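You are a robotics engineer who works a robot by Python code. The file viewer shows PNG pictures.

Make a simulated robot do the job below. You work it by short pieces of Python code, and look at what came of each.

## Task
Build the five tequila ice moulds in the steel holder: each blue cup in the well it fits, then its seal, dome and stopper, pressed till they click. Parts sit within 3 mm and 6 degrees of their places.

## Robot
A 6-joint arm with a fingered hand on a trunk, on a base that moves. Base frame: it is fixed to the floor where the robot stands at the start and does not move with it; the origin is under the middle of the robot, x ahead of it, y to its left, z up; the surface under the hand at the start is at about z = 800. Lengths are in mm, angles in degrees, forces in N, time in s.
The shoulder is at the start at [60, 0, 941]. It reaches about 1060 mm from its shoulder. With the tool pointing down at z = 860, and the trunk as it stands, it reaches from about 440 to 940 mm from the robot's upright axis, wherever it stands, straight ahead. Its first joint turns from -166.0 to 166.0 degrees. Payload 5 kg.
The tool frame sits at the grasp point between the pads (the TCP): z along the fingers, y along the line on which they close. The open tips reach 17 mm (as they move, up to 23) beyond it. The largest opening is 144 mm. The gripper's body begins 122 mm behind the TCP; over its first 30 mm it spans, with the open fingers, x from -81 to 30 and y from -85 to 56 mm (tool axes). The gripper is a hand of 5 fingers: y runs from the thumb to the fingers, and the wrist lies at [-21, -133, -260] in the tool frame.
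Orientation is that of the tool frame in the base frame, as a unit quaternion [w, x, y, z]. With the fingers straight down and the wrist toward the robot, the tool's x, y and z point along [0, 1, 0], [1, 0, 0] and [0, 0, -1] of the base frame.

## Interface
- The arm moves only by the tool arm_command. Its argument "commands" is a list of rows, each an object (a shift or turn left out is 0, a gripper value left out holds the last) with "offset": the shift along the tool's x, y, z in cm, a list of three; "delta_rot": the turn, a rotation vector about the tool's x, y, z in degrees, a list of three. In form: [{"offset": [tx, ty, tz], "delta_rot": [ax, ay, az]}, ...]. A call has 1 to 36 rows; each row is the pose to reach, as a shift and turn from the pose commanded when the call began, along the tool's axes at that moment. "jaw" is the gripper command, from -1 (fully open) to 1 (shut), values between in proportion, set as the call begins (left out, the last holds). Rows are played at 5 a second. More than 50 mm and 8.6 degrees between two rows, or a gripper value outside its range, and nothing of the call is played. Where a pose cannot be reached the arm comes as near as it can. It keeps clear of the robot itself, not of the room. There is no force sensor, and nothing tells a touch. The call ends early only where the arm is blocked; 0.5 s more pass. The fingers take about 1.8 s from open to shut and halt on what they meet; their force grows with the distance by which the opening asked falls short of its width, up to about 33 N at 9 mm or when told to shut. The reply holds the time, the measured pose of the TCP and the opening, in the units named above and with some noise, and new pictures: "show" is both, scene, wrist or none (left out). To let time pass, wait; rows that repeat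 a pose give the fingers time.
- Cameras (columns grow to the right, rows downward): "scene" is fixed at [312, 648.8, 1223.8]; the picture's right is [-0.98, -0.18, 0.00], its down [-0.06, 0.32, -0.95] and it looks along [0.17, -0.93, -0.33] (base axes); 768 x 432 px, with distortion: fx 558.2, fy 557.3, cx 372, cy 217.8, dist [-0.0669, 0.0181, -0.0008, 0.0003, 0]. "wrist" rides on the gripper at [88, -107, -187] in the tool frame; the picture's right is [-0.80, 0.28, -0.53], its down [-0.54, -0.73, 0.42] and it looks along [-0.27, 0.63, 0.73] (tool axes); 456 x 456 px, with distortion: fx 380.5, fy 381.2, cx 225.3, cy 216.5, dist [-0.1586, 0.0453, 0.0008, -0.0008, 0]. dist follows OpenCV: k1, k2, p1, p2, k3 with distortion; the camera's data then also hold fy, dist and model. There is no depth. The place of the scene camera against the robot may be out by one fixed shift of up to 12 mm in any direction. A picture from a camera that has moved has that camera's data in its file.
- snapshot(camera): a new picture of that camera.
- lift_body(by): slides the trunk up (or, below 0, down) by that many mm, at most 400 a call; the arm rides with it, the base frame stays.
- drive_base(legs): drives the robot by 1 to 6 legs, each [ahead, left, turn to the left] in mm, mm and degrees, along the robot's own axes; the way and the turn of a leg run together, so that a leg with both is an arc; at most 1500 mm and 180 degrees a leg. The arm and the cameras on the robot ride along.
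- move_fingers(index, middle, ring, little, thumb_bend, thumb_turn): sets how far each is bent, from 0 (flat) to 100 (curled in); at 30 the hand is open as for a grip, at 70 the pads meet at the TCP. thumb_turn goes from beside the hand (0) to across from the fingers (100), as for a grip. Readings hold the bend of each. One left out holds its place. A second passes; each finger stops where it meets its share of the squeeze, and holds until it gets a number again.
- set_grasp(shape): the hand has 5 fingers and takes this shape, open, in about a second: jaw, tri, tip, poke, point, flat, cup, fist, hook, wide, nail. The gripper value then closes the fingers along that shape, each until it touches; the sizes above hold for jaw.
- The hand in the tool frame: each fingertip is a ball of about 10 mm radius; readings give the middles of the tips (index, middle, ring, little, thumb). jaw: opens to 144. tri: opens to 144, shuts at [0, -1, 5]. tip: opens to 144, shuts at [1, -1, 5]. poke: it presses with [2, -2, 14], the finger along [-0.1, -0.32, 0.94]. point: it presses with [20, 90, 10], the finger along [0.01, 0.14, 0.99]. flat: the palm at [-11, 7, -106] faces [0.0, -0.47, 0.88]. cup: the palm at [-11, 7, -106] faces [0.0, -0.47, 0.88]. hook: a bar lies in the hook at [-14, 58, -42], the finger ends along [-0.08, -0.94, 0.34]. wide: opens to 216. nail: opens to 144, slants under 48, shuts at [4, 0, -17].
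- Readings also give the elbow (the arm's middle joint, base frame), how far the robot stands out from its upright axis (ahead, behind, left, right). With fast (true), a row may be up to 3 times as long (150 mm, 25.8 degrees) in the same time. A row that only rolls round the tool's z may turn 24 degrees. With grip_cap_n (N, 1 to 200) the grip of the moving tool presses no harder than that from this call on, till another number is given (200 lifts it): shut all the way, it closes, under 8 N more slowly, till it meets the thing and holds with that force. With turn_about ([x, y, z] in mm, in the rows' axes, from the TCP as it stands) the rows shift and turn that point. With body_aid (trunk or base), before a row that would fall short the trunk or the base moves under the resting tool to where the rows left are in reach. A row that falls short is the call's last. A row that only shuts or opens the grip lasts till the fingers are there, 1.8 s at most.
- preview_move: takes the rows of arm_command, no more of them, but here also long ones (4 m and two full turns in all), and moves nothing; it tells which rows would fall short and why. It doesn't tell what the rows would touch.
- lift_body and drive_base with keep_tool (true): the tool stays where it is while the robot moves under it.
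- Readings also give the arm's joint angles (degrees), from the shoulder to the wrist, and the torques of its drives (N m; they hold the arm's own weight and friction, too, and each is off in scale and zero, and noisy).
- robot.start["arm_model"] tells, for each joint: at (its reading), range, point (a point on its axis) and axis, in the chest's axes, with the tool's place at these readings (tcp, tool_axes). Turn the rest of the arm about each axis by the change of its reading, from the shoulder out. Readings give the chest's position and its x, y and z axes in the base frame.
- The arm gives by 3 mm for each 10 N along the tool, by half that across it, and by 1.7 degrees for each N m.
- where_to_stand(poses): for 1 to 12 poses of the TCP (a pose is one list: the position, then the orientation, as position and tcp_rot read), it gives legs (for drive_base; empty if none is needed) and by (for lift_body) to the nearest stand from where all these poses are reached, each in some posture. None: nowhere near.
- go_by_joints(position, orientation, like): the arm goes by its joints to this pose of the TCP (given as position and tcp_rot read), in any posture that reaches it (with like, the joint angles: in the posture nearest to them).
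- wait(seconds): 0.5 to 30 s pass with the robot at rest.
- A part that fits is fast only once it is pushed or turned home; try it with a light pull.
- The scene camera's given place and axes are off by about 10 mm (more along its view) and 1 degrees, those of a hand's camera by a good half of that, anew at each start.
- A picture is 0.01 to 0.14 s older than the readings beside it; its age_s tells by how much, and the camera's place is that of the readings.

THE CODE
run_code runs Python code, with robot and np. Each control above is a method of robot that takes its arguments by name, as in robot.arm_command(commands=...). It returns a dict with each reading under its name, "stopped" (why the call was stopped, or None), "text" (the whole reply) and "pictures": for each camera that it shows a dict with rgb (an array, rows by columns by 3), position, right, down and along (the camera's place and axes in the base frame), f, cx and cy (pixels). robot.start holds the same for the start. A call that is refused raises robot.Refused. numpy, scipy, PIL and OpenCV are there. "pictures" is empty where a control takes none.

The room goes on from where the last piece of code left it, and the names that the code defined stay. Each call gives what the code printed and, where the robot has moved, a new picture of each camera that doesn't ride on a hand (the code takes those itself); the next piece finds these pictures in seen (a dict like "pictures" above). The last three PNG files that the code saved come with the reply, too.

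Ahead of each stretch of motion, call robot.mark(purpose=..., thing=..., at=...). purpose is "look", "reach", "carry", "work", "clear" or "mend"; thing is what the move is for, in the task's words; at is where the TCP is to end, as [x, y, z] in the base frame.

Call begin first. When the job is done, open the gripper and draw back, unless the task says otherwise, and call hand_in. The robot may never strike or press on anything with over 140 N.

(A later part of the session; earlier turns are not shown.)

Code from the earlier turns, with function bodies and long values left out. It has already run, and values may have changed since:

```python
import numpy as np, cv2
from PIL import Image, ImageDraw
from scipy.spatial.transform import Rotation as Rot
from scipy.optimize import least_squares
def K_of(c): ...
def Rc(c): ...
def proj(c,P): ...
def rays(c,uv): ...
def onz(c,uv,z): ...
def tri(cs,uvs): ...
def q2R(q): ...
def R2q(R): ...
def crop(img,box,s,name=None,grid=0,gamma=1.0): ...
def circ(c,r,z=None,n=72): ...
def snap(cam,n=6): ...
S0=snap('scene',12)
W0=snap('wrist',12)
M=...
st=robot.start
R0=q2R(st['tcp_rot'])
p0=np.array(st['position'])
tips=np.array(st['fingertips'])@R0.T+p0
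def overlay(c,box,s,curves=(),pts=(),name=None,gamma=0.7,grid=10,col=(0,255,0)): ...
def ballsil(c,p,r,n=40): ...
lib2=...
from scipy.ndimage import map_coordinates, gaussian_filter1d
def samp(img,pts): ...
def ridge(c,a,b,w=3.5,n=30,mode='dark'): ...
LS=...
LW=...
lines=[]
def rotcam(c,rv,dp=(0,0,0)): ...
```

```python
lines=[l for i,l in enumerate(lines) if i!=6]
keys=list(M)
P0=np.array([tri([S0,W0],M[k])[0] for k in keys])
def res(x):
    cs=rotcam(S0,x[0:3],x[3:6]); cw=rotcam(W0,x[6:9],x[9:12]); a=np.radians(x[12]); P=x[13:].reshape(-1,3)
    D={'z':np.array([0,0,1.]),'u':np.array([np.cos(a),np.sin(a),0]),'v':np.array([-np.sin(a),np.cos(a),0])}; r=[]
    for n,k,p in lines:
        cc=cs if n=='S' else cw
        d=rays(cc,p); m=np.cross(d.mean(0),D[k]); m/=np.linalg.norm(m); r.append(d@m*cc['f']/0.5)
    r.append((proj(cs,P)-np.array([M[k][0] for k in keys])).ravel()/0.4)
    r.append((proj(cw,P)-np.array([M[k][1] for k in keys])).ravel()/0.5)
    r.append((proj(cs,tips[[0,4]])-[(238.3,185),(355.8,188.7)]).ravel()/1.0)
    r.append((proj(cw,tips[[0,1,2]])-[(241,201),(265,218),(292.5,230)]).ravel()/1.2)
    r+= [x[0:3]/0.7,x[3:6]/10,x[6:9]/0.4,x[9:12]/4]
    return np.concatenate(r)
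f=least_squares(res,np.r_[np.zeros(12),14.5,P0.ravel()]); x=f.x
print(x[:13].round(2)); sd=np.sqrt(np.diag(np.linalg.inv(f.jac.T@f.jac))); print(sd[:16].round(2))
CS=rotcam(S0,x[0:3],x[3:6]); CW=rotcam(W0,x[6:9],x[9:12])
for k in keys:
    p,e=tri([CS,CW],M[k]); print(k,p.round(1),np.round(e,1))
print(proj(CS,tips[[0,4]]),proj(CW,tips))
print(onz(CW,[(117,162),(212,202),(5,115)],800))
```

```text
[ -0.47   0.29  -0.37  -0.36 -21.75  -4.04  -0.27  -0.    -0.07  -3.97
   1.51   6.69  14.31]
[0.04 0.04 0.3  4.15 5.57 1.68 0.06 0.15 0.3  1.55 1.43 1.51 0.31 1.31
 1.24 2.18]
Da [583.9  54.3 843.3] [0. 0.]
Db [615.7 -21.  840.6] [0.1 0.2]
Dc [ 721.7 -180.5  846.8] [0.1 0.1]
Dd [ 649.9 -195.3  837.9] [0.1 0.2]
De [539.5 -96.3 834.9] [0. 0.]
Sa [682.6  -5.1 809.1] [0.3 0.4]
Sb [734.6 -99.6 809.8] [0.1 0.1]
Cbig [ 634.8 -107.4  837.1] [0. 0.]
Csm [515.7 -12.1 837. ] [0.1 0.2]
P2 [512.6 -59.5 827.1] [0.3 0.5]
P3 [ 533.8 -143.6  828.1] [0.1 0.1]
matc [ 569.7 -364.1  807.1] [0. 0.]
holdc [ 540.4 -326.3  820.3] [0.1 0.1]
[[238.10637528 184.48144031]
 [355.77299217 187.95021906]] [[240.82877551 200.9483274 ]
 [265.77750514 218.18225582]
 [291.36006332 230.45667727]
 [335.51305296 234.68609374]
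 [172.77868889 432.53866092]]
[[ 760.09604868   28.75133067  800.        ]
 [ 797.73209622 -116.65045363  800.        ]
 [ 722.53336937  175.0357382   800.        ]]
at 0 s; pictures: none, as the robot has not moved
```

```python
lib3=r'''
def feat(img,kind):
    R,G,B=[np.asarray(img,np.float32)[...,k] for k in range(3)]
    return {'gray':(R+G+B)/3,'blue':B-R,'orange':R-B,'yellow':(R+G)/2-B,'red':R}[kind]
def edgepts(c,P,F,sign,w=2.5,minG=2.0,mask=None,sm=4):
    """P: 3D closed curve. sign=-1: F falls outward. Returns the edge pixels."""
    uv=proj(c,P); T=np.roll(uv,-1,0)-np.roll(uv,1,0); T/=np.linalg.norm(T,axis=1)[:,None]
    N=np.c_[T[:,1],-T[:,0]]
    if np.sum(N*(uv-uv.mean(0)))<0: N=-N
    s=np.arange(-w-1,w+1.01,0.1); out=[];idx=[]
    H,W=F.shape
    for i,(p,n) in enumerate(zip(uv,N)):
        if mask is not None and not mask[i]: continue
        if not(3<p[0]<W-4 and 3<p[1]<H-4): continue
        pr=gaussian_filter1d(samp(F,p+np.outer(s,n)),sm,mode='nearest'); g=np.gradient(pr)*10
        g=np.abs(g) if sign==0 else g*sign
        j=10+np.argmax(g[10:-10])
        if 10<j<len(s)-11 and g[j]>minG: out.append(p+n*s[j]); idx.append(i)
    return np.array(out).reshape(-1,2),np.array(idx,int)
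def circres(c,uv,C,r,nrm=None):
    """pixel distance of edge pixels from the projected circle"""
    d=rays(c,uv); C=np.asarray(C,float); n=np.array([0,0,1.]) if nrm is None else nrm
    t=((C-c['position'])@n)/(d@n); Q=c['position']+d*t[:,None]-C; q=np.linalg.norm(Q,axis=1)
    E=Q/q[:,None]; A=C+r*E; a=proj(c,A); T=proj(c,A+0.1*np.cross(n,E))-a; T/=np.linalg.norm(T,axis=1)[:,None]
    N=np.c_[T[:,1],-T[:,0]]; N*=np.sign(np.sum(N*(proj(c,A+0.1*E)-a),1))[:,None]
    return np.sum((uv-a)*N,1)
def fitcirc(cams,C,r,kind,sign,fixz=True,fixr=False,w=2.5,masks=None,minG=2.0,it=3):
    C=np.array(C,float); Fs=[feat(c['rgb'],kind) for c in cams]
    for k in range(it):
        P=circ(C,r,n=90)
        E=[edgepts(c,P,F,sign,w if k==0 else min(w,1.8),minG,None if masks is None else masks(c,P,C))[0] for c,F in zip(cams,Fs)]
        def res(x): return np.concatenate([circres(c,e,[x[0],x[1],C[2] if fixz else x[2]],r if fixr else x[3]) for c,e in zip(cams,E) if len(e)]+[1e-3*(x-np.r_[C,r])])
        f=least_squares(res,np.r_[C,r],loss='cauchy',f_scale=0.3); C=f.x[:3].copy(); r=f.x[3]
    return C,r,E,float(np.median(np.abs(f.fun)))
'''
exec(lib3); open('lib.py','a').write(lib3)
wells={}
for k,uv,r in [('w1',(381.8,339.2),23),('w2',(376,314.8),17),('w3',(371.2,294.2),29),('w4',(366.8,276.2),19),('w5',(363.2,260.6),25)]:
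    C,r,E,e=fitcirc([CS],onz(CS,uv,820.3)[0],r,'gray',1,minG=1); wells[k]=(C,r); print(k,C.round(1),round(2*r,1),len(E[0]),round(e,2))
seals={}
for k,uv,r in [('Sa',(191.3,336),28),('Sb',(189.5,302.2),24),('Sc',(235,260.3),29)]:
    cams=[CS,CW] if k!='Sc' else [CS]
    C0=onz(CS,uv,809.3)[0]
    C,r,E,e=fitcirc(cams[-1:],C0,r,'orange',-1); C2,r2,E,e2=fitcirc(cams[-1:],C,r-5,'orange',1); seals[k]=(C,r); print(k,C.round(1),round(2*r,1),round(e,2),C2.round(1),round(2*r2,1))
print('Sd',onz(CS,(277.7,256),813),'Se',onz(CS,(297.6,274.6),813))
for k,uv in {'Cfar':(203.3,244.3),'Cmid':(313.2,253),'Cbig':(249.3,290.2),'Csm':(305.7,328.3)}.items(): print(k,onz(CS,uv,837).round(1))
print('Ca',onz(CW,(55.5,162),837))
for k,uv in {'P1':(316,350.8),'P2':(317.7,318.3),'P3':(318.7,291),'P4':(319.4,268.5),'P5':(320.5,249.7)}.items(): print(k,onz(CS,uv,827.6).round(1))
print('rails',onz(CS,[(262,379.5),(287.8,249.5),(280.3,379),(298.7,249.5)],812).round(1))
print('mat',onz(CS,[(331,387.5),(331,250.5)],806.5).round(1),onz(CW,[(31.5,136)],806.5).round(1))
print('holder',onz(CS,[(356.8,357.3),(414.3,353.7),(381,251.3),(341,252.5)],820.3).round(1))
print('corner',onz(CS,[(196,239),(395,237)],801).round(1))
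```

```text
w1 [414.1 -32.  820.3] 45.8 90 0.1
w2 [433.6 -98.1 820.3] 34.0 90 0.1
w3 [ 452.9 -163.8  820.3] 57.7 90 0.1
w4 [ 472.4 -230.1  820.3] 39.6 90 0.1
w5 [ 491.7 -295.8  820.3] 51.5 90 0.1
Sa [683.1  -5.3 809.3] 55.1 0.11 [682.9  -5.3 809.3] 43.9
Sb [ 735.4 -100.   809.3] 49.5 0.21 [ 735.1 -100.   809.3] 37.1
Sc [ 734.8 -277.6  809.3] 63.6 0.3 [ 733.4 -276.3  809.3] 43.4
Sd [[ 658.24712594 -302.97529655  813.        ]] Se [[ 595.71567299 -228.83550041  813.        ]]
Cfar [[ 794.4 -274.9  837. ]]
Cmid [[ 579.6 -274.2  837. ]]
Cbig [[ 634.9 -107.5  837. ]]
Csm [[515.6 -12.1 837. ]]
Ca [[681.54959866  82.77692715 837.        ]]
P1 [[491.   25.1 827.6]]
P2 [[511.8 -58.6 827.6]]
P3 [[ 533.9 -144.5  827.6]]
P4 [[ 556.2 -230.   827.6]]
P5 [[ 577.3 -314.8  827.6]]
rails [[ 545.8   77.4  812. ]
 [ 650.8 -340.8  812. ]
 [ 524.    72.   812. ]
 [ 629.9 -345.   812. ]]
mat [[ 460.4   69.3  806.5]
 [ 570.1 -365.5  806.5]] [[714.  131.3 806.5]]
holder [[ 438.6   18.8  820.3]
 [ 366.6   -3.5  820.3]
 [ 467.2 -346.8  820.3]
 [ 540.5 -326.2  820.3]]
corner [[ 869.1 -385.2  801. ]
 [ 458.6 -479.9  801. ]]
at 0 s; pictures: none, as the robot has not moved
```

```python
def topview(c,ctr,half,z,s=8,gamma=0.7,grid=10):
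    xs=np.arange(-half,half,1/s)
    X,Y=np.meshgrid(xs,xs)   # image right = -y, up = +x
    P=np.c_[ctr[0]-Y.ravel(),ctr[1]-X.ravel(),np.full(X.size,z)]
    uv=proj(c,P).astype(np.float32).reshape(X.shape+(2,))
    o=cv2.remap(c['rgb'].astype(np.float32),uv[...,0],uv[...,1],cv2.INTER_CUBIC)
    return Image.fromarray((255*(np.clip(o,0,255)/255)**gamma).astype(np.uint8))
def sideview(c,ctr,half,z0,z1,s=8,gamma=0.7):
    v=np.array(ctr[:2])-c['position'][:2]; v/=np.linalg.norm(v); r=np.array([v[1],-v[0]])
    X,Z=np.meshgrid(np.arange(-half,half,1/s),np.arange(z1,z0,-1/s))
    P=np.c_[ctr[0]+X.ravel()*r[0],ctr[1]+X.ravel()*r[1],Z.ravel()]
    uv=proj(c,P).astype(np.float32).reshape(X.shape+(2,))
    o=cv2.remap(c['rgb'].astype(np.float32),uv[...,0],uv[...,1],cv2.INTER_CUBIC)
    im=Image.fromarray((255*(np.clip(o,0,255)/255)**gamma).astype(np.uint8)); d=ImageDraw.Draw(im)
    for x in range(-int(half//5)*5,int(half),5):
        X=(x+half)*s; d.line([X,0,X,6],fill=(255,255,0)); d.text((X-4,8),str(x),fill=(255,255,0))
    for z in range(int(z0//5+1)*5,int(z1),5):
        Y=(z1-z)*s; d.line([0,Y,6,Y],fill=(255,255,0)); d.text((8,Y-5),str(z),fill=(255,255,0))
    return im
def tile(ims,n,name):
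    w=max(i.width for i in ims);h=max(i.height for i in ims); o=Image.new('RGB',(w*n,h*((len(ims)+n-1)//n)))
    for k,i in enumerate(ims): o.paste(i,((k%n)*w,(k//n)*h))
    o.save(name)
tile([sideview(CS,p,36,788,858,7) for p in [(634.8,-107.4),(515.7,-12.1),(579.6,-274.2),(794.4,-274.9),(681.5,82.8),(491,25.1)]],3,'a.png')
tile([sideview(CS,p,36,788,858,7) for p in [(583.9,54.3),(615.7,-21),(721.7,-180.5),(649.9,-195.3),(539.5,-96.3),(533.9,-144.5)]],3,'b.png')
```

```text
at 0 s; pictures: a.png, b.png
```

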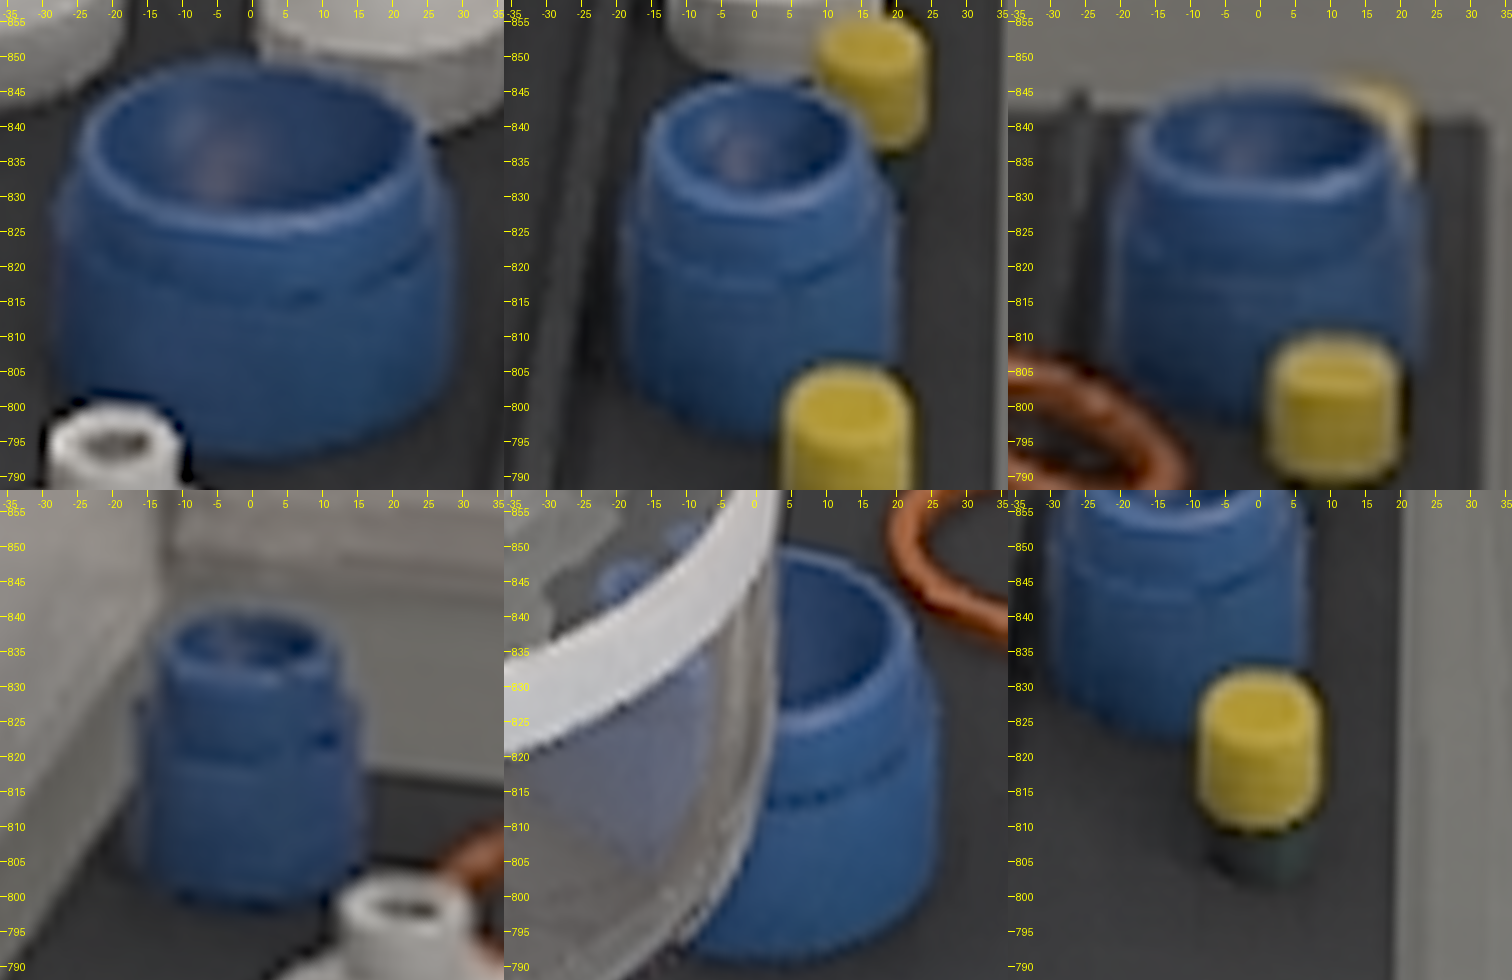

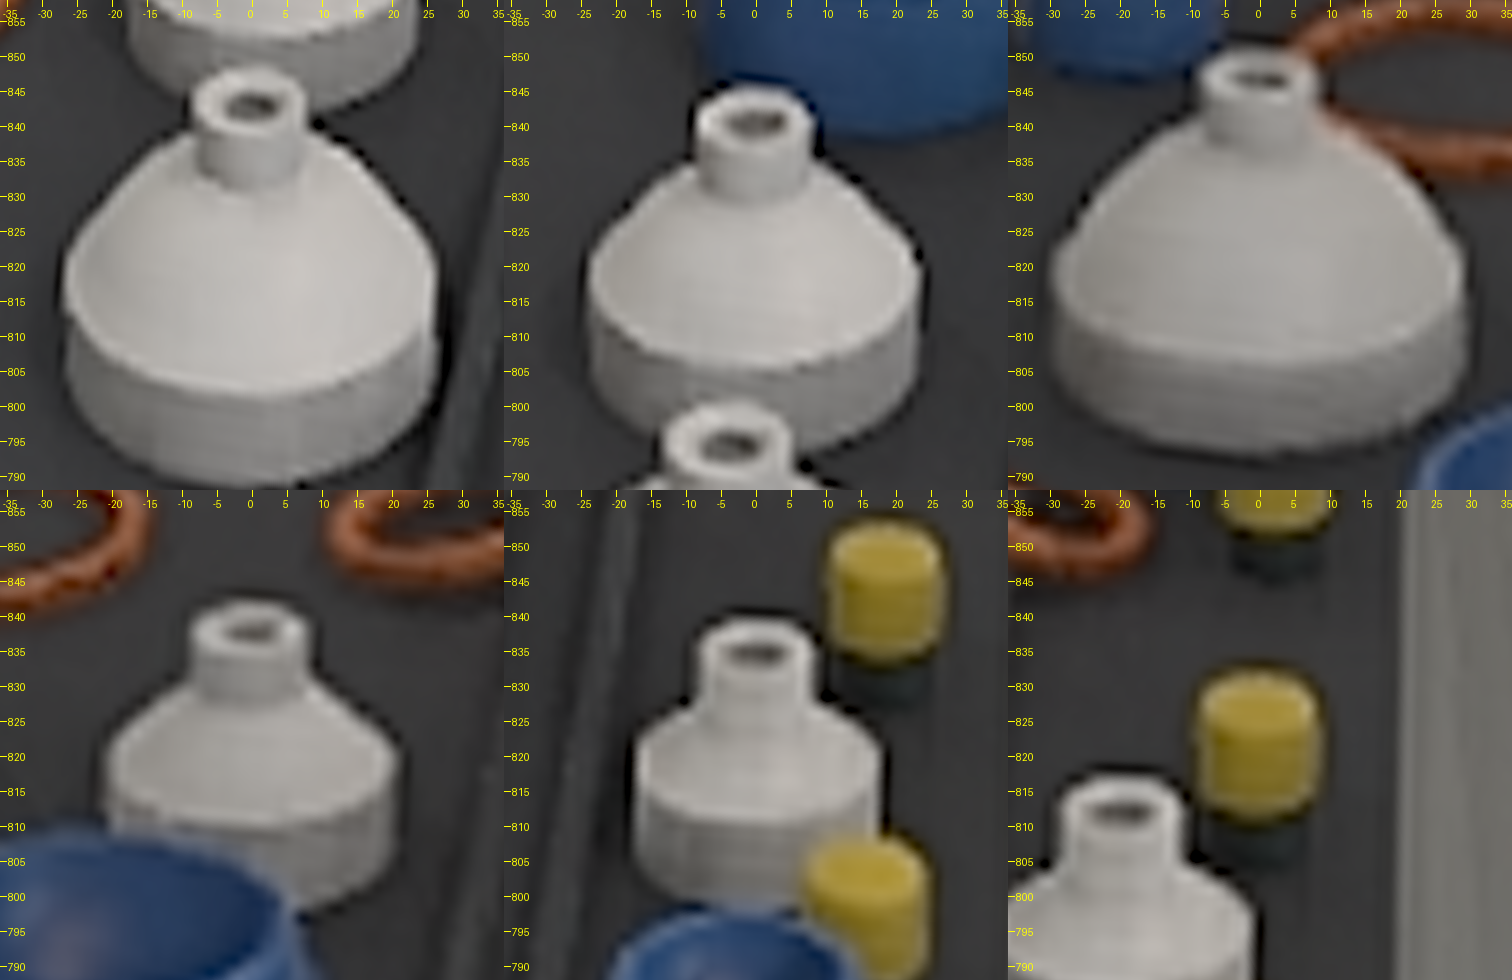

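```python
AM=robot.start['arm_model']
lib4=r'''
def fk(q,chest):
    R=np.eye(3); t=np.zeros(3); pts=[]
    for i in range(7):
        p=np.array(AM['point'][i]); pts.append(R@p+t+chest)
        a=np.array(AM['axis'][i])
        if np.linalg.norm(a)<0.5: continue
        Ri=Rot.from_rotvec(a/np.linalg.norm(a)*np.radians(q[i]-AM['at'][i])).as_matrix()
        t=t+R@(p-Ri@p); R=R@Ri
    return R@np.array(AM['tcp'])+t+chest, R@np.array(AM['tool_axes']).T, np.array(pts)
def ik(p,R,chest,q0):
    idx=[0,1,3,4,5,6]
    def full(x): q=np.zeros(7); q[idx]=x; return q
    def res(x):
        a,B,_=fk(full(x),chest); return np.r_[a-p,300*Rot.from_matrix(B@R.T).as_rotvec()]
    f=least_squares(res,np.array(q0)[idx],method='lm'); return full(f.x),np.linalg.norm(f.fun)
def Rtool(yaw,ty=0,tx=0):
    """yaw: direction of the tool's y in the base frame; ty, tx: leans about the tool's y and x"""
    a=np.radians(yaw); y=np.array([np.cos(a),np.sin(a),0]); z=np.array([0,0,-1.]); x=np.cross(y,z)
    return np.c_[x,y,z]@Rot.from_euler('y',ty,degrees=True).as_matrix()@Rot.from_euler('x',tx,degrees=True).as_matrix()
'''
exec(lib4); open('lib.py','a').write(lib4)
q0=np.array(AM['at']); ch=np.array([0.3,0.4,940.7])
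tests={'w1':((414,-32,830),16,0),'w1h':((414,-32,900),16,0),'w1y-45':((414,-32,830),-45,0),'w1y-75':((414,-32,830),-75,0),'w2':((434,-98,830),16,0),'w2y-50':((434,-98,830),-50,12),'w5':((492,-296,830),16,0),'Cfar':((794,-275,825),-50,12),'Cfar0':((794,-275,825),14,0),'Ca':((681,83,825),-40,0),'Sd':((658,-303,815),-76,0),'Sd2':((658,-303,815),104,0)}
for dz in (0,-80,-150):
    print('dz',dz)
    for k,(p,yaw,ty) in tests.items():
        q,e=ik(np.array(p,float),Rtool(yaw,ty),ch+[0,0,dz],q0); print('  ',k,q.round(0),round(e,1))
print(robot.where_to_stand(poses=[list(p)+[float(v) for v in R2q(Rtool(yaw,ty))] for p,yaw,ty in list(tests.values())[:11]])['text'])
```

```text
dz 0
   w1 [ 21. -26.   0. 148.  31.  39. -77.] 0.0
   w1h [ 21. -31.   0. 141.  18.  51. -69.] 0.0
   w1y-45 [-11. -26.   0. 148. -59.  52.  72.] 0.0
   w1y-75 [-17. -14.   0. 139. -63.  75.  93.] 0.0
   w2 [ 32. -17.   0. 141.  35.  44. -92.] 0.0
   w2y-50 [ 11. -28.   0. 151. -44.  29.  65.] 0.0
   w5 [  49.   11.    0.  112.   30.   58. -109.] 0.0
   Cfar [ 21.  36.   0.  78. -27.  34.  37.] 0.0
   Cfar0 [ 28.  47.   0.  58.  16.  59. -73.] 0.0
   Ca [-17.  20.   0. 101. -58.  54.  70.] 0.0
   Sd [ 18.  27.   0.  92. -58.  56.  69.] 0.0
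   Sd2 [  33.   74.    0.   12.  -48.  165. -205.] 17.2
dz -80
   w1 [ 21. -32.   0. 140.  17.  52. -68.] 0.0
   w1h [ 21. -34.   0. 131.   9.  64. -65.] 0.0
   w1y-45 [-11. -32.   0. 140. -55.  65.  56.] 0.0
   w1y-75 [-17. -20.   0. 132. -64.  88.  79.] 0.0
   w2 [ 32. -23.   0. 134.  22.  56. -83.] 0.0
   w2y-50 [ 11. -34.   0. 143. -36.  44.  47.] 0.0
   w5 [  49.    6.    0.  106.   22.   67. -102.] 0.0
   Cfar [ 21.  33.   0.  72. -26.  45.  30.] 0.0
   Cfar0 [ 28.  46.   0.  49.   9.  70. -70.] 0.0
   Ca [-17.  15.   0.  95. -56.  63.  59.] 0.0
   Sd [ 18.  23.   0.  86. -56.  65.  58.] 0.0
   Sd2 [  34.   65.    0.   16.  -61.  180. -217.] 31.7
dz -150
   w1 [ 21. -34.   0. 131.   9.  64. -65.] 0.0
   w1h [ 21. -33.   0. 121.   3.  74. -63.] 0.0
   w1y-45 [-11. -33.   0. 131. -55.  75.  45.] 0.0
   w1y-75 [-17. -22.   0. 124. -68.  99.  68.] 0.0
   w2 [ 32. -25.   0. 126.  14.  67. -78.] 0.0
   w2y-50 [ 11. -36.   0. 134. -35.  55.  38.] 0.0
   w5 [ 49.   4.   0.  99.  15.  77. -99.] 0.0
   Cfar [ 21.  32.   0.  63. -27.  56.  24.] 0.0
   Cfar0 [ 28.  48.   0.  35.   2.  83. -69.] 0.0
   Ca [-17.  13.   0.  88. -55.  72.  49.] 0.0
   Sd [ 18.  21.   0.  79. -56.  74.  49.] 0.0
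   Sd2 [  34.   58.    0.   21.  -60.  180. -216.] 51.1
legs: [[0.0, -225.0, 0.0]]
by: 0.0
at 0 s; pictures: scene
```

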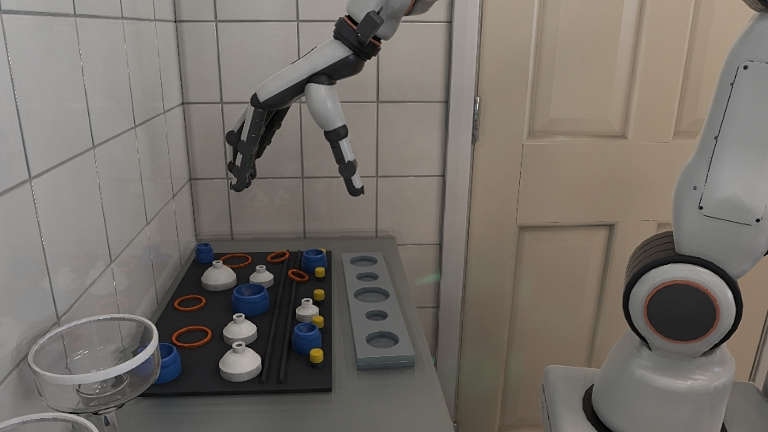

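```python
LOG=[]
def show(r,keys=('position','tcp_rot','width','bend','fingertips','joint angles','stopped')):
    print(' | '.join(f"{k}: {r.get(k)}" for k in keys))
robot.mark(purpose='reach',thing='blue cup (38 mm)',at=[516,-12,834])
r=robot.set_grasp(shape='tri'); show(r)
r=robot.lift_body(by=-100); print(r['text']); last=r
W1=snap('wrist',6); S1=snap('scene',6); W1['r']=r; S1['r']=r
crop(W1['rgb'],(0,0,456,456),2,'a.png',50,0.7)
crop(S1['rgb'],(180,50,440,330),4,'b.png',10,0.7)
```

```text
position: [542.9, -80.0, 1022.2] | tcp_rot: [0.0, 0.708, 0.706, 0.0] | width: 143.8 | bend: [30.0, 30.0, 94.0, 93.0, 31.0, 97.0] | fingertips: [[13.0, 81.4, 5.0], [-13.0, 82.8, 5.7], [-36.7, -10.8, -75.3], [-52.6, -13.2, -80.3], [0.0, -83.1, 3.2]] | joint angles: [16.1, -14.3, 0.0, 111.2, -2.0, 55.9, -36.5] | stopped: None
time_s: 2.7
position: [542.0, -79.6, 922.7]
tcp_rot: [-0.001, 0.708, 0.707, 0.0]
width: 143.2
shape: tri
bend: [30.0, 30.0, 95.0, 96.0, 30.0, 97.0]
fingertips: [[13.0, 81.4, 5.0], [-13.0, 82.8, 5.7], [-35.3, -9.1, -78.4], [-51.2, -12.3, -88.5], [0.0, -83.1, 3.2]]
joint angles: [16.1, -14.3, 0.0, 111.2, -2.0, 56.0, -36.6]
joint torques: [-0.92, -15.12, 0.54, -18.5, 0.65, -1.89, 0.16]
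elbow: [13.5, 13.4, 1192.3]
trunk travel left (down, up): [-250.0, 340.0]
robot x, y, heading: [-1.3, 1.6, 0.1]
stands out: [650.0, 319.0, 319.0, 319.0]
chest position: [-0.6, 0.3, 840.7]
chest axes: [[1.0, 0.0, -0.0004], [0.0, 1.0, -0.0002], [0.0004, 0.0002, 1.0]]
at 3 s; pictures: scene, a.png, b.png
```

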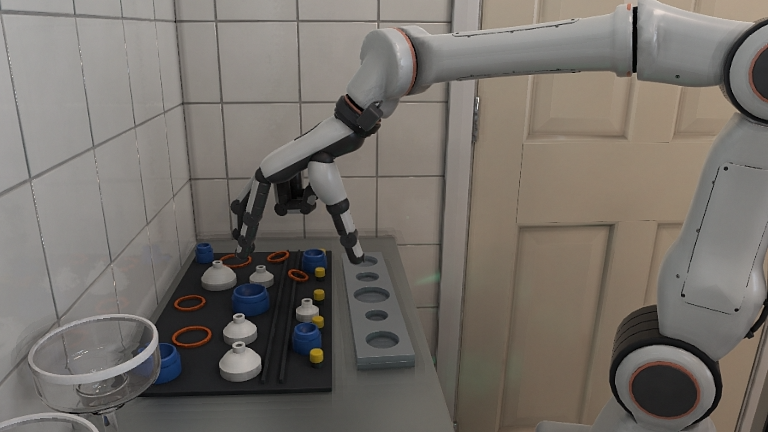

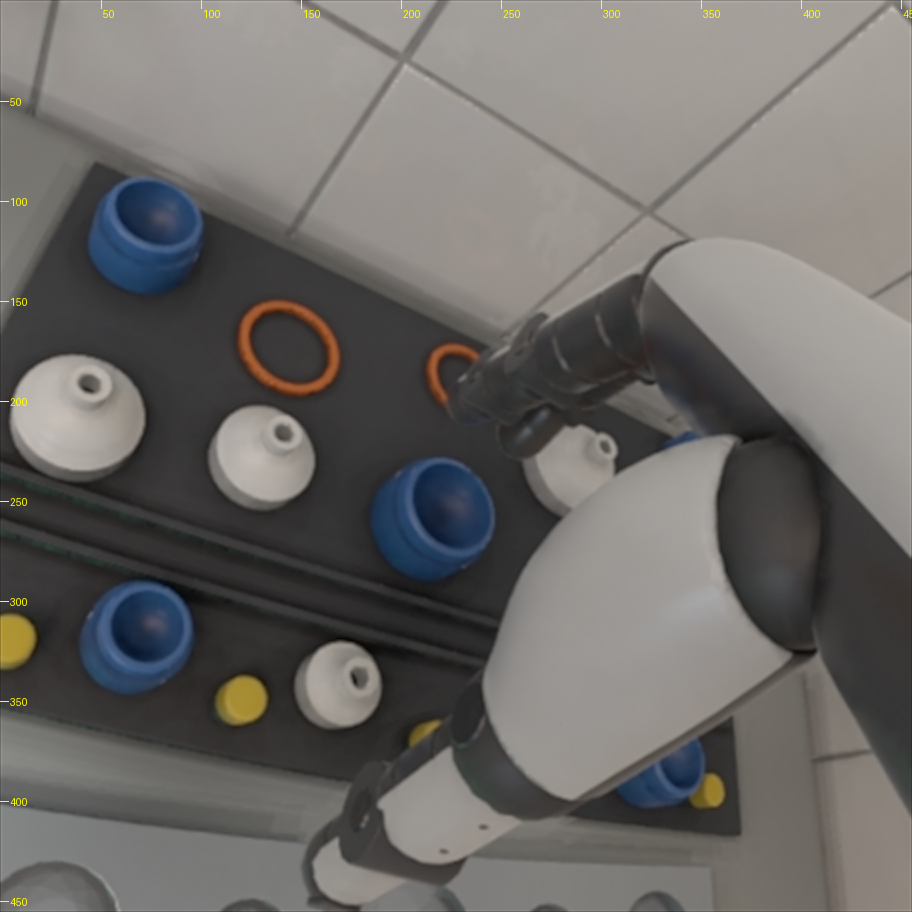

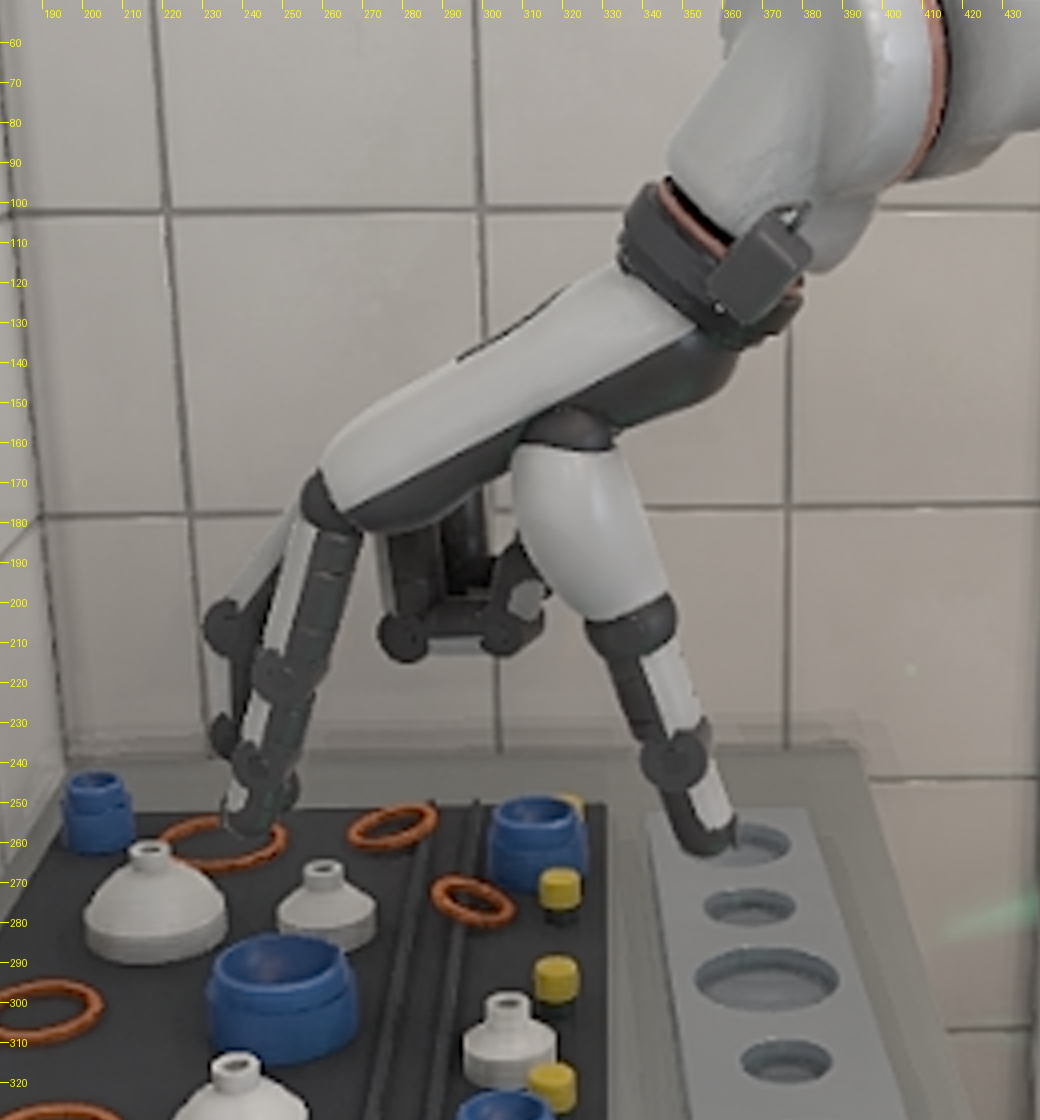

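```python
lib5=r'''
from scipy.spatial import cKDTree
G=dict(zm=806.5,zh=820.3,cup_dr=0.,cup_h=30.,cup_sh=22.,col0=3.,col1=4.,dome_dr=1.25,sk=12.,dome_h=12.,st_r=8.,st_top=21.,st_bot=9.,seal_dr=-0.3,cord=2.5,well_dr=1.0)
def profile(kind,D,g):
    R=D/2
    if kind=='cup': return [(R+g['cup_dr'],0),(R+g['cup_dr'],g['cup_sh']),(R-g['col0'],g['cup_sh']+.01),(R-g['col1'],g['cup_h'])]
    if kind=='dome':
        H=R+g['dome_h']; r0=R+g['dome_dr']; z0=g['sk']; z1=H-8
        return [(r0,0),(r0,z0),(r0+(8-r0)*.45,z0+(z1-z0)*.56),(8,z1),(8,H)]
    if kind=='stop': return [(g['st_r'],g['st_bot']),(g['st_r'],g['st_top'])]
def frame(n):
    n=np.asarray(n,float); n=n/np.linalg.norm(n); a=np.cross([0,1.,0],n); a/=np.linalg.norm(a); return np.c_[a,np.cross(n,a),n]
def surf(prof,s,t):
    prof=np.array(prof); k=np.arange(len(prof)); r=np.interp(s,k,prof[:,0]); h=np.interp(s,k,prof[:,1])
    return np.c_[r*np.cos(t),r*np.sin(t),h]
def model_pts(o,g,s,t):
    """points of object o (dict kind,D,p,n) for the labels s,t"""
    F=frame(o.get('n',(0,0,1)))
    if o['kind']=='seal': r=o['D']/2+g['seal_dr']; L=np.c_[r*np.cos(t),r*np.sin(t),np.full(len(t),g['cord'])]
    elif o['kind']=='well': r=o['D']/2+g['well_dr']; L=np.c_[r*np.cos(t),r*np.sin(t),0*t]
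    else: L=surf(profile(o['kind'],o['D'],g),s,t)
    return L@F.T+o['p']
def outline(c,o,g,step=1.5):
    """labels s,t, pixel, outward normal"""
    if o['kind'] in('seal','well'):
        t=np.linspace(0,2*np.pi,80,endpoint=False); uv=proj(c,model_pts(o,g,0*t,t))
        T=np.roll(uv,-1,0)-np.roll(uv,1,0); T/=np.linalg.norm(T,axis=1)[:,None]; N=np.c_[T[:,1],-T[:,0]]
        if np.sum(N*(uv-uv.mean(0)))<0: N=-N
        if o['kind']=='well': return 0*t,t,uv,N
        w=g['cord']*c['f']/((o['p']-c['position'])@c['along'])
        return np.r_[0*t+1,0*t-1],np.r_[t,t],np.r_[uv+w*N,uv-w*N],np.r_[N,-N]
    n=len(profile(o['kind'],o['D'],g)); ss=np.linspace(0,n-1,(n-1)*16+1); tt=np.linspace(0,2*np.pi,240,endpoint=False)
    S,T=np.meshgrid(ss,tt,indexing='ij'); uv=proj(c,model_pts(o,g,S.ravel(),T.ravel())); U=uv.reshape(len(ss),len(tt),2)
    lo=uv.min(0)-3; k=6; sz=((uv.max(0)+3-lo)*k).astype(int); m=np.zeros((sz[1],sz[0]),np.uint8)
    for i in range(n-1):
        h=cv2.convexHull(np.round((np.r_[U[16*i],U[16*i+16]]-lo)*k).astype(np.int32)); cv2.fillConvexPoly(m,h,255)
    ct=max(cv2.findContours(m,cv2.RETR_EXTERNAL,cv2.CHAIN_APPROX_NONE)[0],key=len)[:,0,:].astype(float)
    sm=gaussian_filter1d(ct,6,axis=0,mode='wrap'); Tn=np.roll(sm,-1,0)-np.roll(sm,1,0); Tn/=np.linalg.norm(Tn,axis=1)[:,None]; N=np.c_[Tn[:,1],-Tn[:,0]]
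    if np.sum(N*(sm-sm.mean(0)))<0: N=-N
    i=np.arange(0,len(ct),int(step*k)); P=ct[i]/k+lo; N=N[i]
    _,J=cKDTree(uv).query(P,12); j=J[np.arange(len(P)),np.argmax(np.sum(uv[J]*N[:,None],2),1)]
    return S.ravel()[j],T.ravel()[j],uv[j],N
def is_col(kind,rgb):
    R,G_,B=rgb[...,0],rgb[...,1],rgb[...,2]
    if kind=='cup': return (B-R>14)&(B>1.4*R)
    if kind=='seal': return (R-B>25)&(R>1.4*G_)
    if kind=='stop': return (G_-B>25)&(R<1.4*G_)
    if kind=='dome': return (rgb.min(-1)>60)&(np.ptp(rgb,axis=-1)<0.2*rgb.max(-1))
    return np.ones(R.shape,bool)
def measure(c,o,g,w=3.,img=None,handmask=None):
    img=np.asarray(c['rgb'] if img is None else img,np.float32); H,W=img.shape[:2]
    if (o['p']-c['position'])@c['along']<60: return None
    u0=proj(c,o['p'])[0]
    if not(-50<u0[0]<W+50 and -50<u0[1]<H+50): return None
    s,t,uv,N=outline(c,o,g); d=np.arange(-w-2.5,w+2.51,0.1)
    pr=samp(img,uv[:,None]+d[None,:,None]*N[:,None]); k=o['kind']
    F={'cup':pr[...,2]-pr[...,0],'seal':pr[...,0]-pr[...,2],'stop':(pr[...,0]+pr[...,1])/2-pr[...,2],'dome':pr.mean(-1),'well':-pr.mean(-1)}[k]
    gr=-np.gradient(gaussian_filter1d(F,4,axis=1,mode='nearest'),axis=1)*10
    j=25+np.argmax(gr[:,25:-25],1); I=np.arange(len(j))
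    ok=(j>25)&(j<len(d)-26)&(gr[I,j]>(2.5 if k=='well' else 4))&(uv[:,0]>4)&(uv[:,0]<W-5)&(uv[:,1]>4)&(uv[:,1]<H-5)
    inn=pr[I,j-(10 if k=='seal' else 18)]; out=pr[I,j+22]
    ok&=is_col(k,inn)
    if k in('cup','seal','stop'): ok&=~is_col(k,out)
    E=uv+d[j][:,None]*N
    if handmask is not None: ok&=~handmask[np.clip(E[:,1].round().astype(int),0,H-1),np.clip(E[:,0].round().astype(int),0,W-1)]
    return dict(s=s[ok],t=t[ok],E=E[ok],N=N[ok],out=out[ok],n=len(ok))
def mres(c,o,g,m):
    uv=proj(c,model_pts(o,g,m['s'],m['t'])); r=np.sum((m['E']-uv)*m['N'],1)
    if o['kind']=='seal': r-=g['cord']*c['f']/((o['p']-c['position'])@c['along'])
    return r
'''
exec(lib5); open('lib.py','a').write(lib5)
def O(kind,D,x,y,z=806.5): return dict(kind=kind,D=D,p=np.array([x,y,z],float))
OB={'c56':O('cup',56,634.8,-107.4),'c38':O('cup',38,515.7,-12.1),'c44':O('cup',44,579.6,-274.2),'c32':O('cup',32,794.4,-274.9),'c50':O('cup',50,681.5,82.8),
'd50':O('dome',50,583.9,54.3),'d44':O('dome',44,615.7,-21),'d56':O('dome',56,721.7,-180.5),'d38':O('dome',38,649.9,-195.3),'d32':O('dome',32,539.5,-96.3),
's50':O('seal',50,683,-5.3),'s44':O('seal',44,735.2,-100),'s56':O('seal',56,734,-277),
'p1':O('stop',16,491,25.1),'p2':O('stop',16,511.8,-58.6),'p3':O('stop',16,533.9,-144.5),'p4':O('stop',16,556.2,-230),'p5':O('stop',16,577.3,-314.8)}
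for k,D in zip(['w1','w2','w3','w4','w5'],[44,32,56,38,50]): OB['w%d'%D]=O('well',D,*wells[k][0])
# wrist camera correction in the tool frame
def toolcam(c,dr,dp):
    # rotation and shift given in the camera's own axes
    M=Rc(c); return rotcam(c,M.T@np.asarray(dr),M.T@np.asarray(dp))
CAL=dict(sr=x[0:3].copy(),sp=x[3:6].copy(),wr=Rc(W0)@x[6:9],wp=Rc(W0)@x[9:12])
def cs_(c): return rotcam(c,CAL['sr'],CAL['sp'])
def cw_(c): return toolcam(c,CAL['wr'],CAL['wp'])
c=cw_(W1)
overlay(c,(0,60,400,456),3,[outline(c,o,G)[2] for o in OB.values()],(),'a.png',grid=50)
c=cs_(S0)
overlay(c,(130,230,430,400),5,[outline(c,o,G)[2] for o in OB.values()],(),'b.png',grid=50)
```

```text
at 3 s; pictures: a.png, b.png
```

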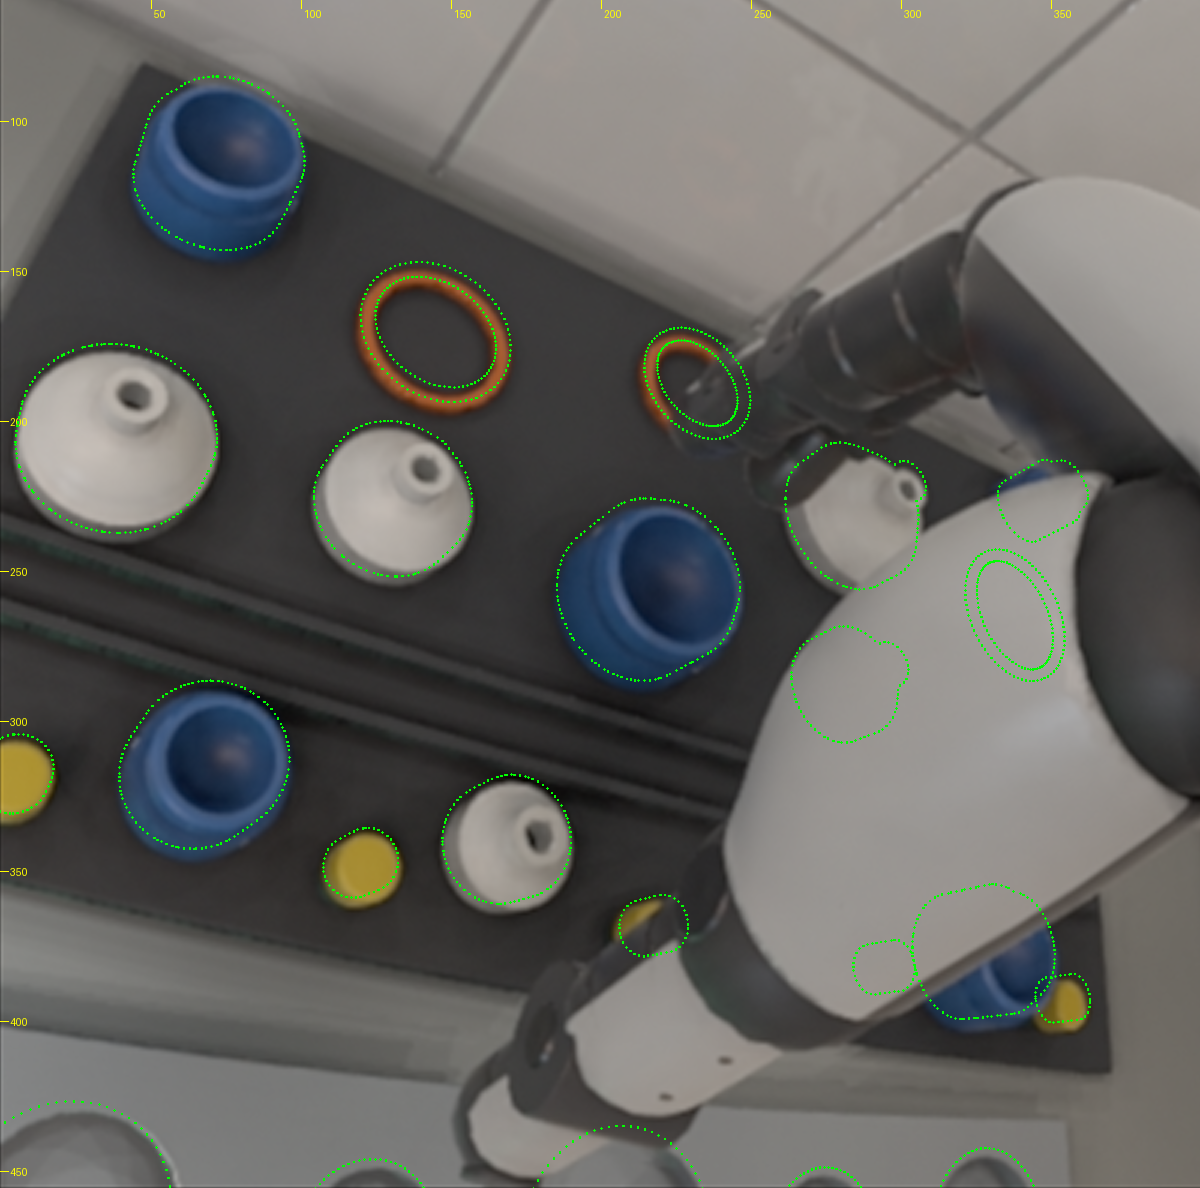

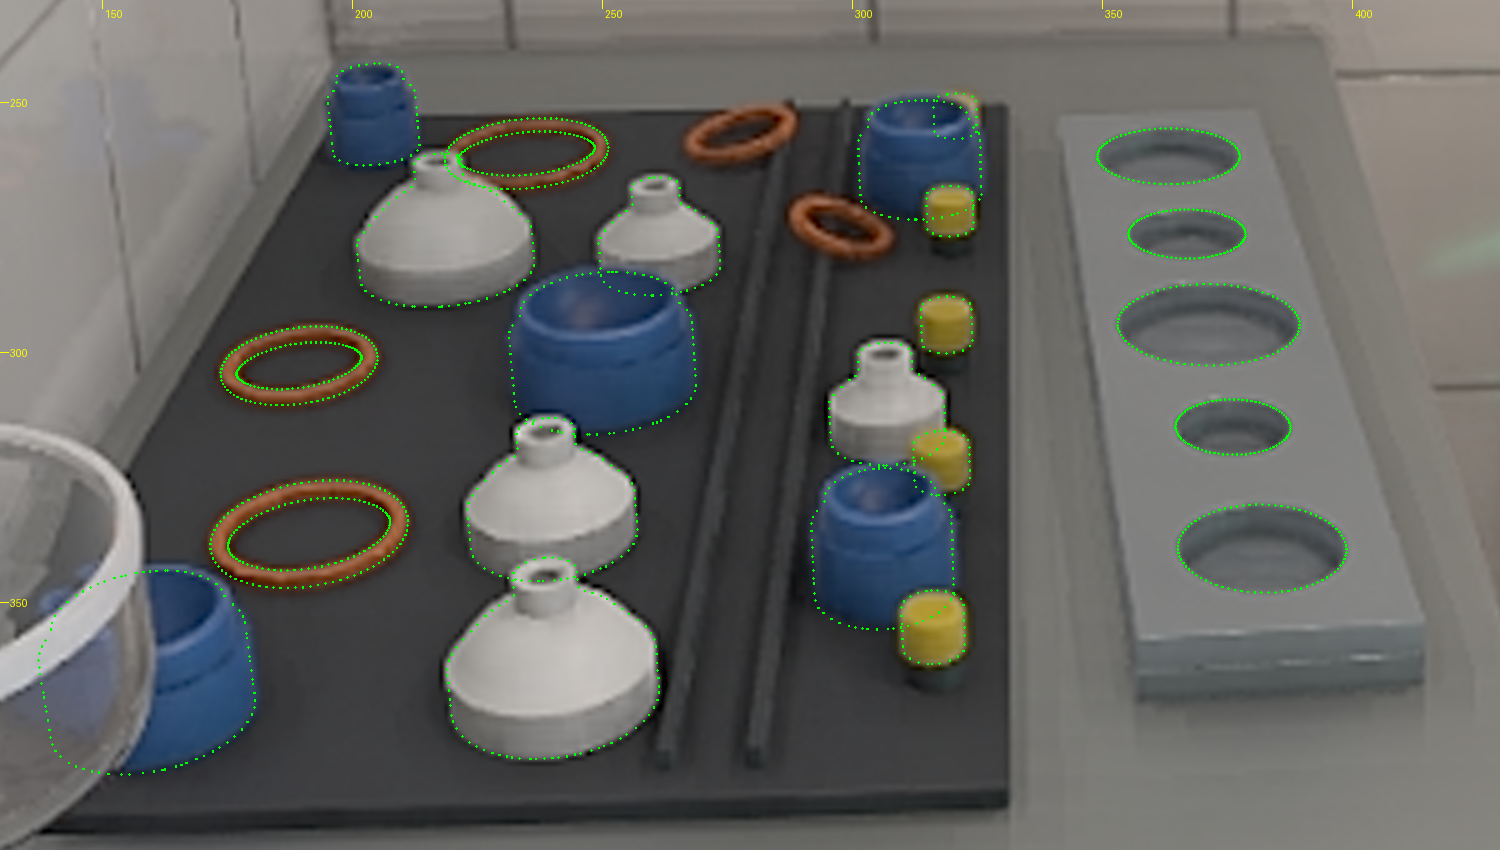

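```python
np.set_printoptions(suppress=True,linewidth=160,precision=3)
def camintool(c,r):
    R=q2R(r['tcp_rot']); return R.T@(c['position']-r['position']), Rc(c)@R
print(camintool(W0,robot.start)); print(camintool(W1,last))
print(np.degrees(Rot.from_matrix(Rc(W1).T@Rc(W0)).as_rotvec()), W1['position']-W0['position'])
for i in range(3):
    c=robot.snapshot(camera='wrist')['pictures']['wrist']; print(c['position'],c['along'],c['age_s'])
print(last['position'],last['tcp_rot'],robot.start['position'],robot.start['tcp_rot'])
print(fk(last['joint angles'],np.array(last['chest position']))[:2])
```

```text
(array([  88.313, -107.36 , -187.627]), array([[-0.795,  0.286, -0.535],
       [-0.545, -0.725,  0.422],
       [-0.267,  0.627,  0.732]]))
(array([  87.01 , -107.986, -185.825]), array([[-0.795,  0.285, -0.535],
       [-0.544, -0.726,  0.422],
       [-0.268,  0.626,  0.732]]))
[-0.027  0.189 -0.095] [  -1.1   -0.9 -100.8]
[ 434.4    7.3 1108.8] [ 0.625 -0.268 -0.734] 0.131
[ 434.4    7.3 1108.8] [ 0.625 -0.268 -0.734] 0.131
[ 434.4    7.3 1108.8] [ 0.625 -0.268 -0.734] 0.131
[542.0, -79.6, 922.7] [-0.001, 0.708, 0.707, 0.0] [543.0, -80.0, 1022.0] [0.0, 0.708, 0.707, 0.001]
(array([540.357, -79.399, 922.748]), array([[ 0.   ,  1.   , -0.001],
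       [ 1.   , -0.   , -0.001],
       [-0.001, -0.001, -1.   ]]))
at 3 s; pictures: none, as the robot has not moved
```

```python
lib6=r'''
from scipy.spatial.transform import Slerp
def rv(R): return np.degrees(Rot.from_matrix(R).as_rotvec())
def Rv(v): return Rot.from_rotvec(np.radians(v)).as_matrix()
def plan(p0,R0,way,v=170.,wmax=30.,blend=25.,acc=450.,vend=None):
    """way: list of (p,R or None). A corner-rounded path, timed with smooth speed; returns the poses at 5 Hz."""
    P=[np.array(p0,float)]; Q=[R0]
    for p,R in way: P.append(np.array(p,float)); Q.append(Q[-1] if R is None else R)
    X=np.array([np.r_[p,rv(R0.T@R)*v/wmax] for p,R in zip(P,Q)])
    seg=np.array([max(np.linalg.norm(d[:3]),np.linalg.norm(d[3:]),1e-3) for d in np.diff(X,axis=0)])
    pts=[X[0]]
    for i in range(1,len(X)-1):
        b=min(blend,seg[i-1]*(0.8 if i==1 else .48),seg[i]*(0.8 if i==len(X)-2 else .48))
        A=X[i]+(X[i-1]-X[i])*b/seg[i-1]; B=X[i]+(X[i+1]-X[i])*b/seg[i]
        for t in np.linspace(0,1,12): pts.append((1-t)**2*A+2*t*(1-t)*X[i]+t*t*B)
    pts.append(X[-1]); pts=np.array(pts); d=np.diff(pts,axis=0)
    s=np.r_[0,np.cumsum(np.maximum(np.maximum(np.linalg.norm(d[:,:3],axis=1),np.linalg.norm(d[:,3:],axis=1)),1e-6))]; L=s[-1]
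    vm=min(v,np.sqrt(acc*L)); ta=vm/acc; T=L/vm+ta; n=max(1,int(np.ceil(T/0.2))); t=np.arange(1,n+1)/n*T
    ss=np.where(t<ta,.5*acc*t*t,np.where(t>T-ta,L-.5*acc*(T-t)**2,.5*acc*ta*ta+vm*(t-ta)))
    Y=np.array([np.interp(ss,s,pts[:,k]) for k in range(6)]).T
    return [(y[:3],R0@Rv(y[3:]*wmax/v)) for y in Y]
def rows_of(poses):
    return [dict(offset=[float(a) for a in CMD['R'].T@(p-CMD['p'])/10],delta_rot=[float(a) for a in rv(CMD['R'].T@R)]) for p,R in poses]
def play(poses,width=None,cap=None,quiet=False):
    global last
    kw={}
    if width is not None: kw['jaw']=float(np.clip(1-width/72,-1,1))
    if cap is not None: kw['grip_cap_n']=cap
    r=robot.arm_command(commands=rows_of(poses),**kw); last=r
    CMD['p']=np.array(poses[-1][0],float); CMD['R']=poses[-1][1]
    e=np.array(r['position'])-CMD['p']; er=rv(q2R(r['tcp_rot'])@CMD['R'].T)
    LOG.append((r['time_s'],CMD['p'].copy(),CMD['R'].copy(),r))
    if not quiet:
        tp=np.array(r['fingertips'])
        print(f"t={r['time_s']} rows={len(poses)} pos={r['position']} err={e.round(1)} rot={er.round(2)} w={r['width']} tips={tp[[0,1,4]].tolist()} stopped={r['stopped']}")
    if r['stopped'] or 'short' in r['text']: print(r['text'])
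    return r
def go(way,width=None,cap=None,**kw):
    return play(plan(CMD['p'],CMD['R'],way,**kw),width,cap)
def hold(n=1,width=None,cap=None): return play([(CMD['p'],CMD['R'])]*n,width,cap)
def toolpose(c,r):
    """the tool's pose, averaged from the reading and the camera's data"""
    Ra=q2R(r['tcp_rot']); Rb=Rc(c).T@MNT['R']
    R=Ra@Rv(0.35*rv(Ra.T@Rb))
    pb=c['position']-R@MNT['p']
    return 0.75*np.array(r['position'])+0.25*pb,R
def wcam(v,cal=None,d=None):
    cal=cal or CAL; p,R=v['tp'],v['tR']
    d=v.get('d',np.zeros(6)) if d is None else d
    p=p+d[:3]; R=Rv(d[3:])@R
    o=dict(v); M=(R@Rv(cal['wr'])@MNT['R'].T).T
    o['right'],o['down'],o['along']=M; o['position']=p+R@(MNT['p']+cal['wp']); return o
def wview(n=4):
    c=snap('wrist',n); c['r']=last; c['tp'],c['tR']=toolpose(c,last); c['cmd']=(CMD['p'].copy(),CMD['R'].copy()); return c
'''
exec(lib6); open('lib.py','a').write(lib6)
a,b=camintool(W0,robot.start),camintool(W1,last)
u_,_,vt=np.linalg.svd(a[1]+b[1]); MNT=dict(p=np.array([88,-107.3,-186.9]),R=u_@vt)
W0['r']=robot.start
for v in (W0,W1): v['tp'],v['tR']=toolpose(v,v['r'])
CAL['wr']=R0.T@x[6:9]; CAL['wp']=R0.T@x[9:12]
CMD=dict(p=np.array([542.3,-79.8,922.5]),R=Rtool(0))
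R1=Rtool(15.5)
robot.mark(purpose='reach',thing='blue cup (38 mm)',at=[514,-12.5,838])
go([((514.3,-12.5,878),R1)],width=60)
W2=wview(); S2=snap('scene',4); S2['r']=last
c=wcam(W2)
overlay(c,(0,0,456,456),2.2,[outline(c,o,G)[2] for o in OB.values() if (o['p']-c['position'])@c['along']>100 and np.abs(proj(c,o['p'])-228).max()<300],(),'a.png',grid=50)
crop(S2['rgb'],(220,130,440,370),4,'b.png',10,0.7)
```

```text
t=4.2 rows=5 pos=[513.5, -14.3, 878.5] err=[-0.8 -1.8  0.5] rot=[-0.09  0.07 -0.06] w=68.4 tips=[[12.2, 41.3, 6.3], [-13.1, 40.6, 6.3], [-0.2, -48.4, 3.8]] stopped=None
at 4 s; pictures: scene, a.png, b.png
```

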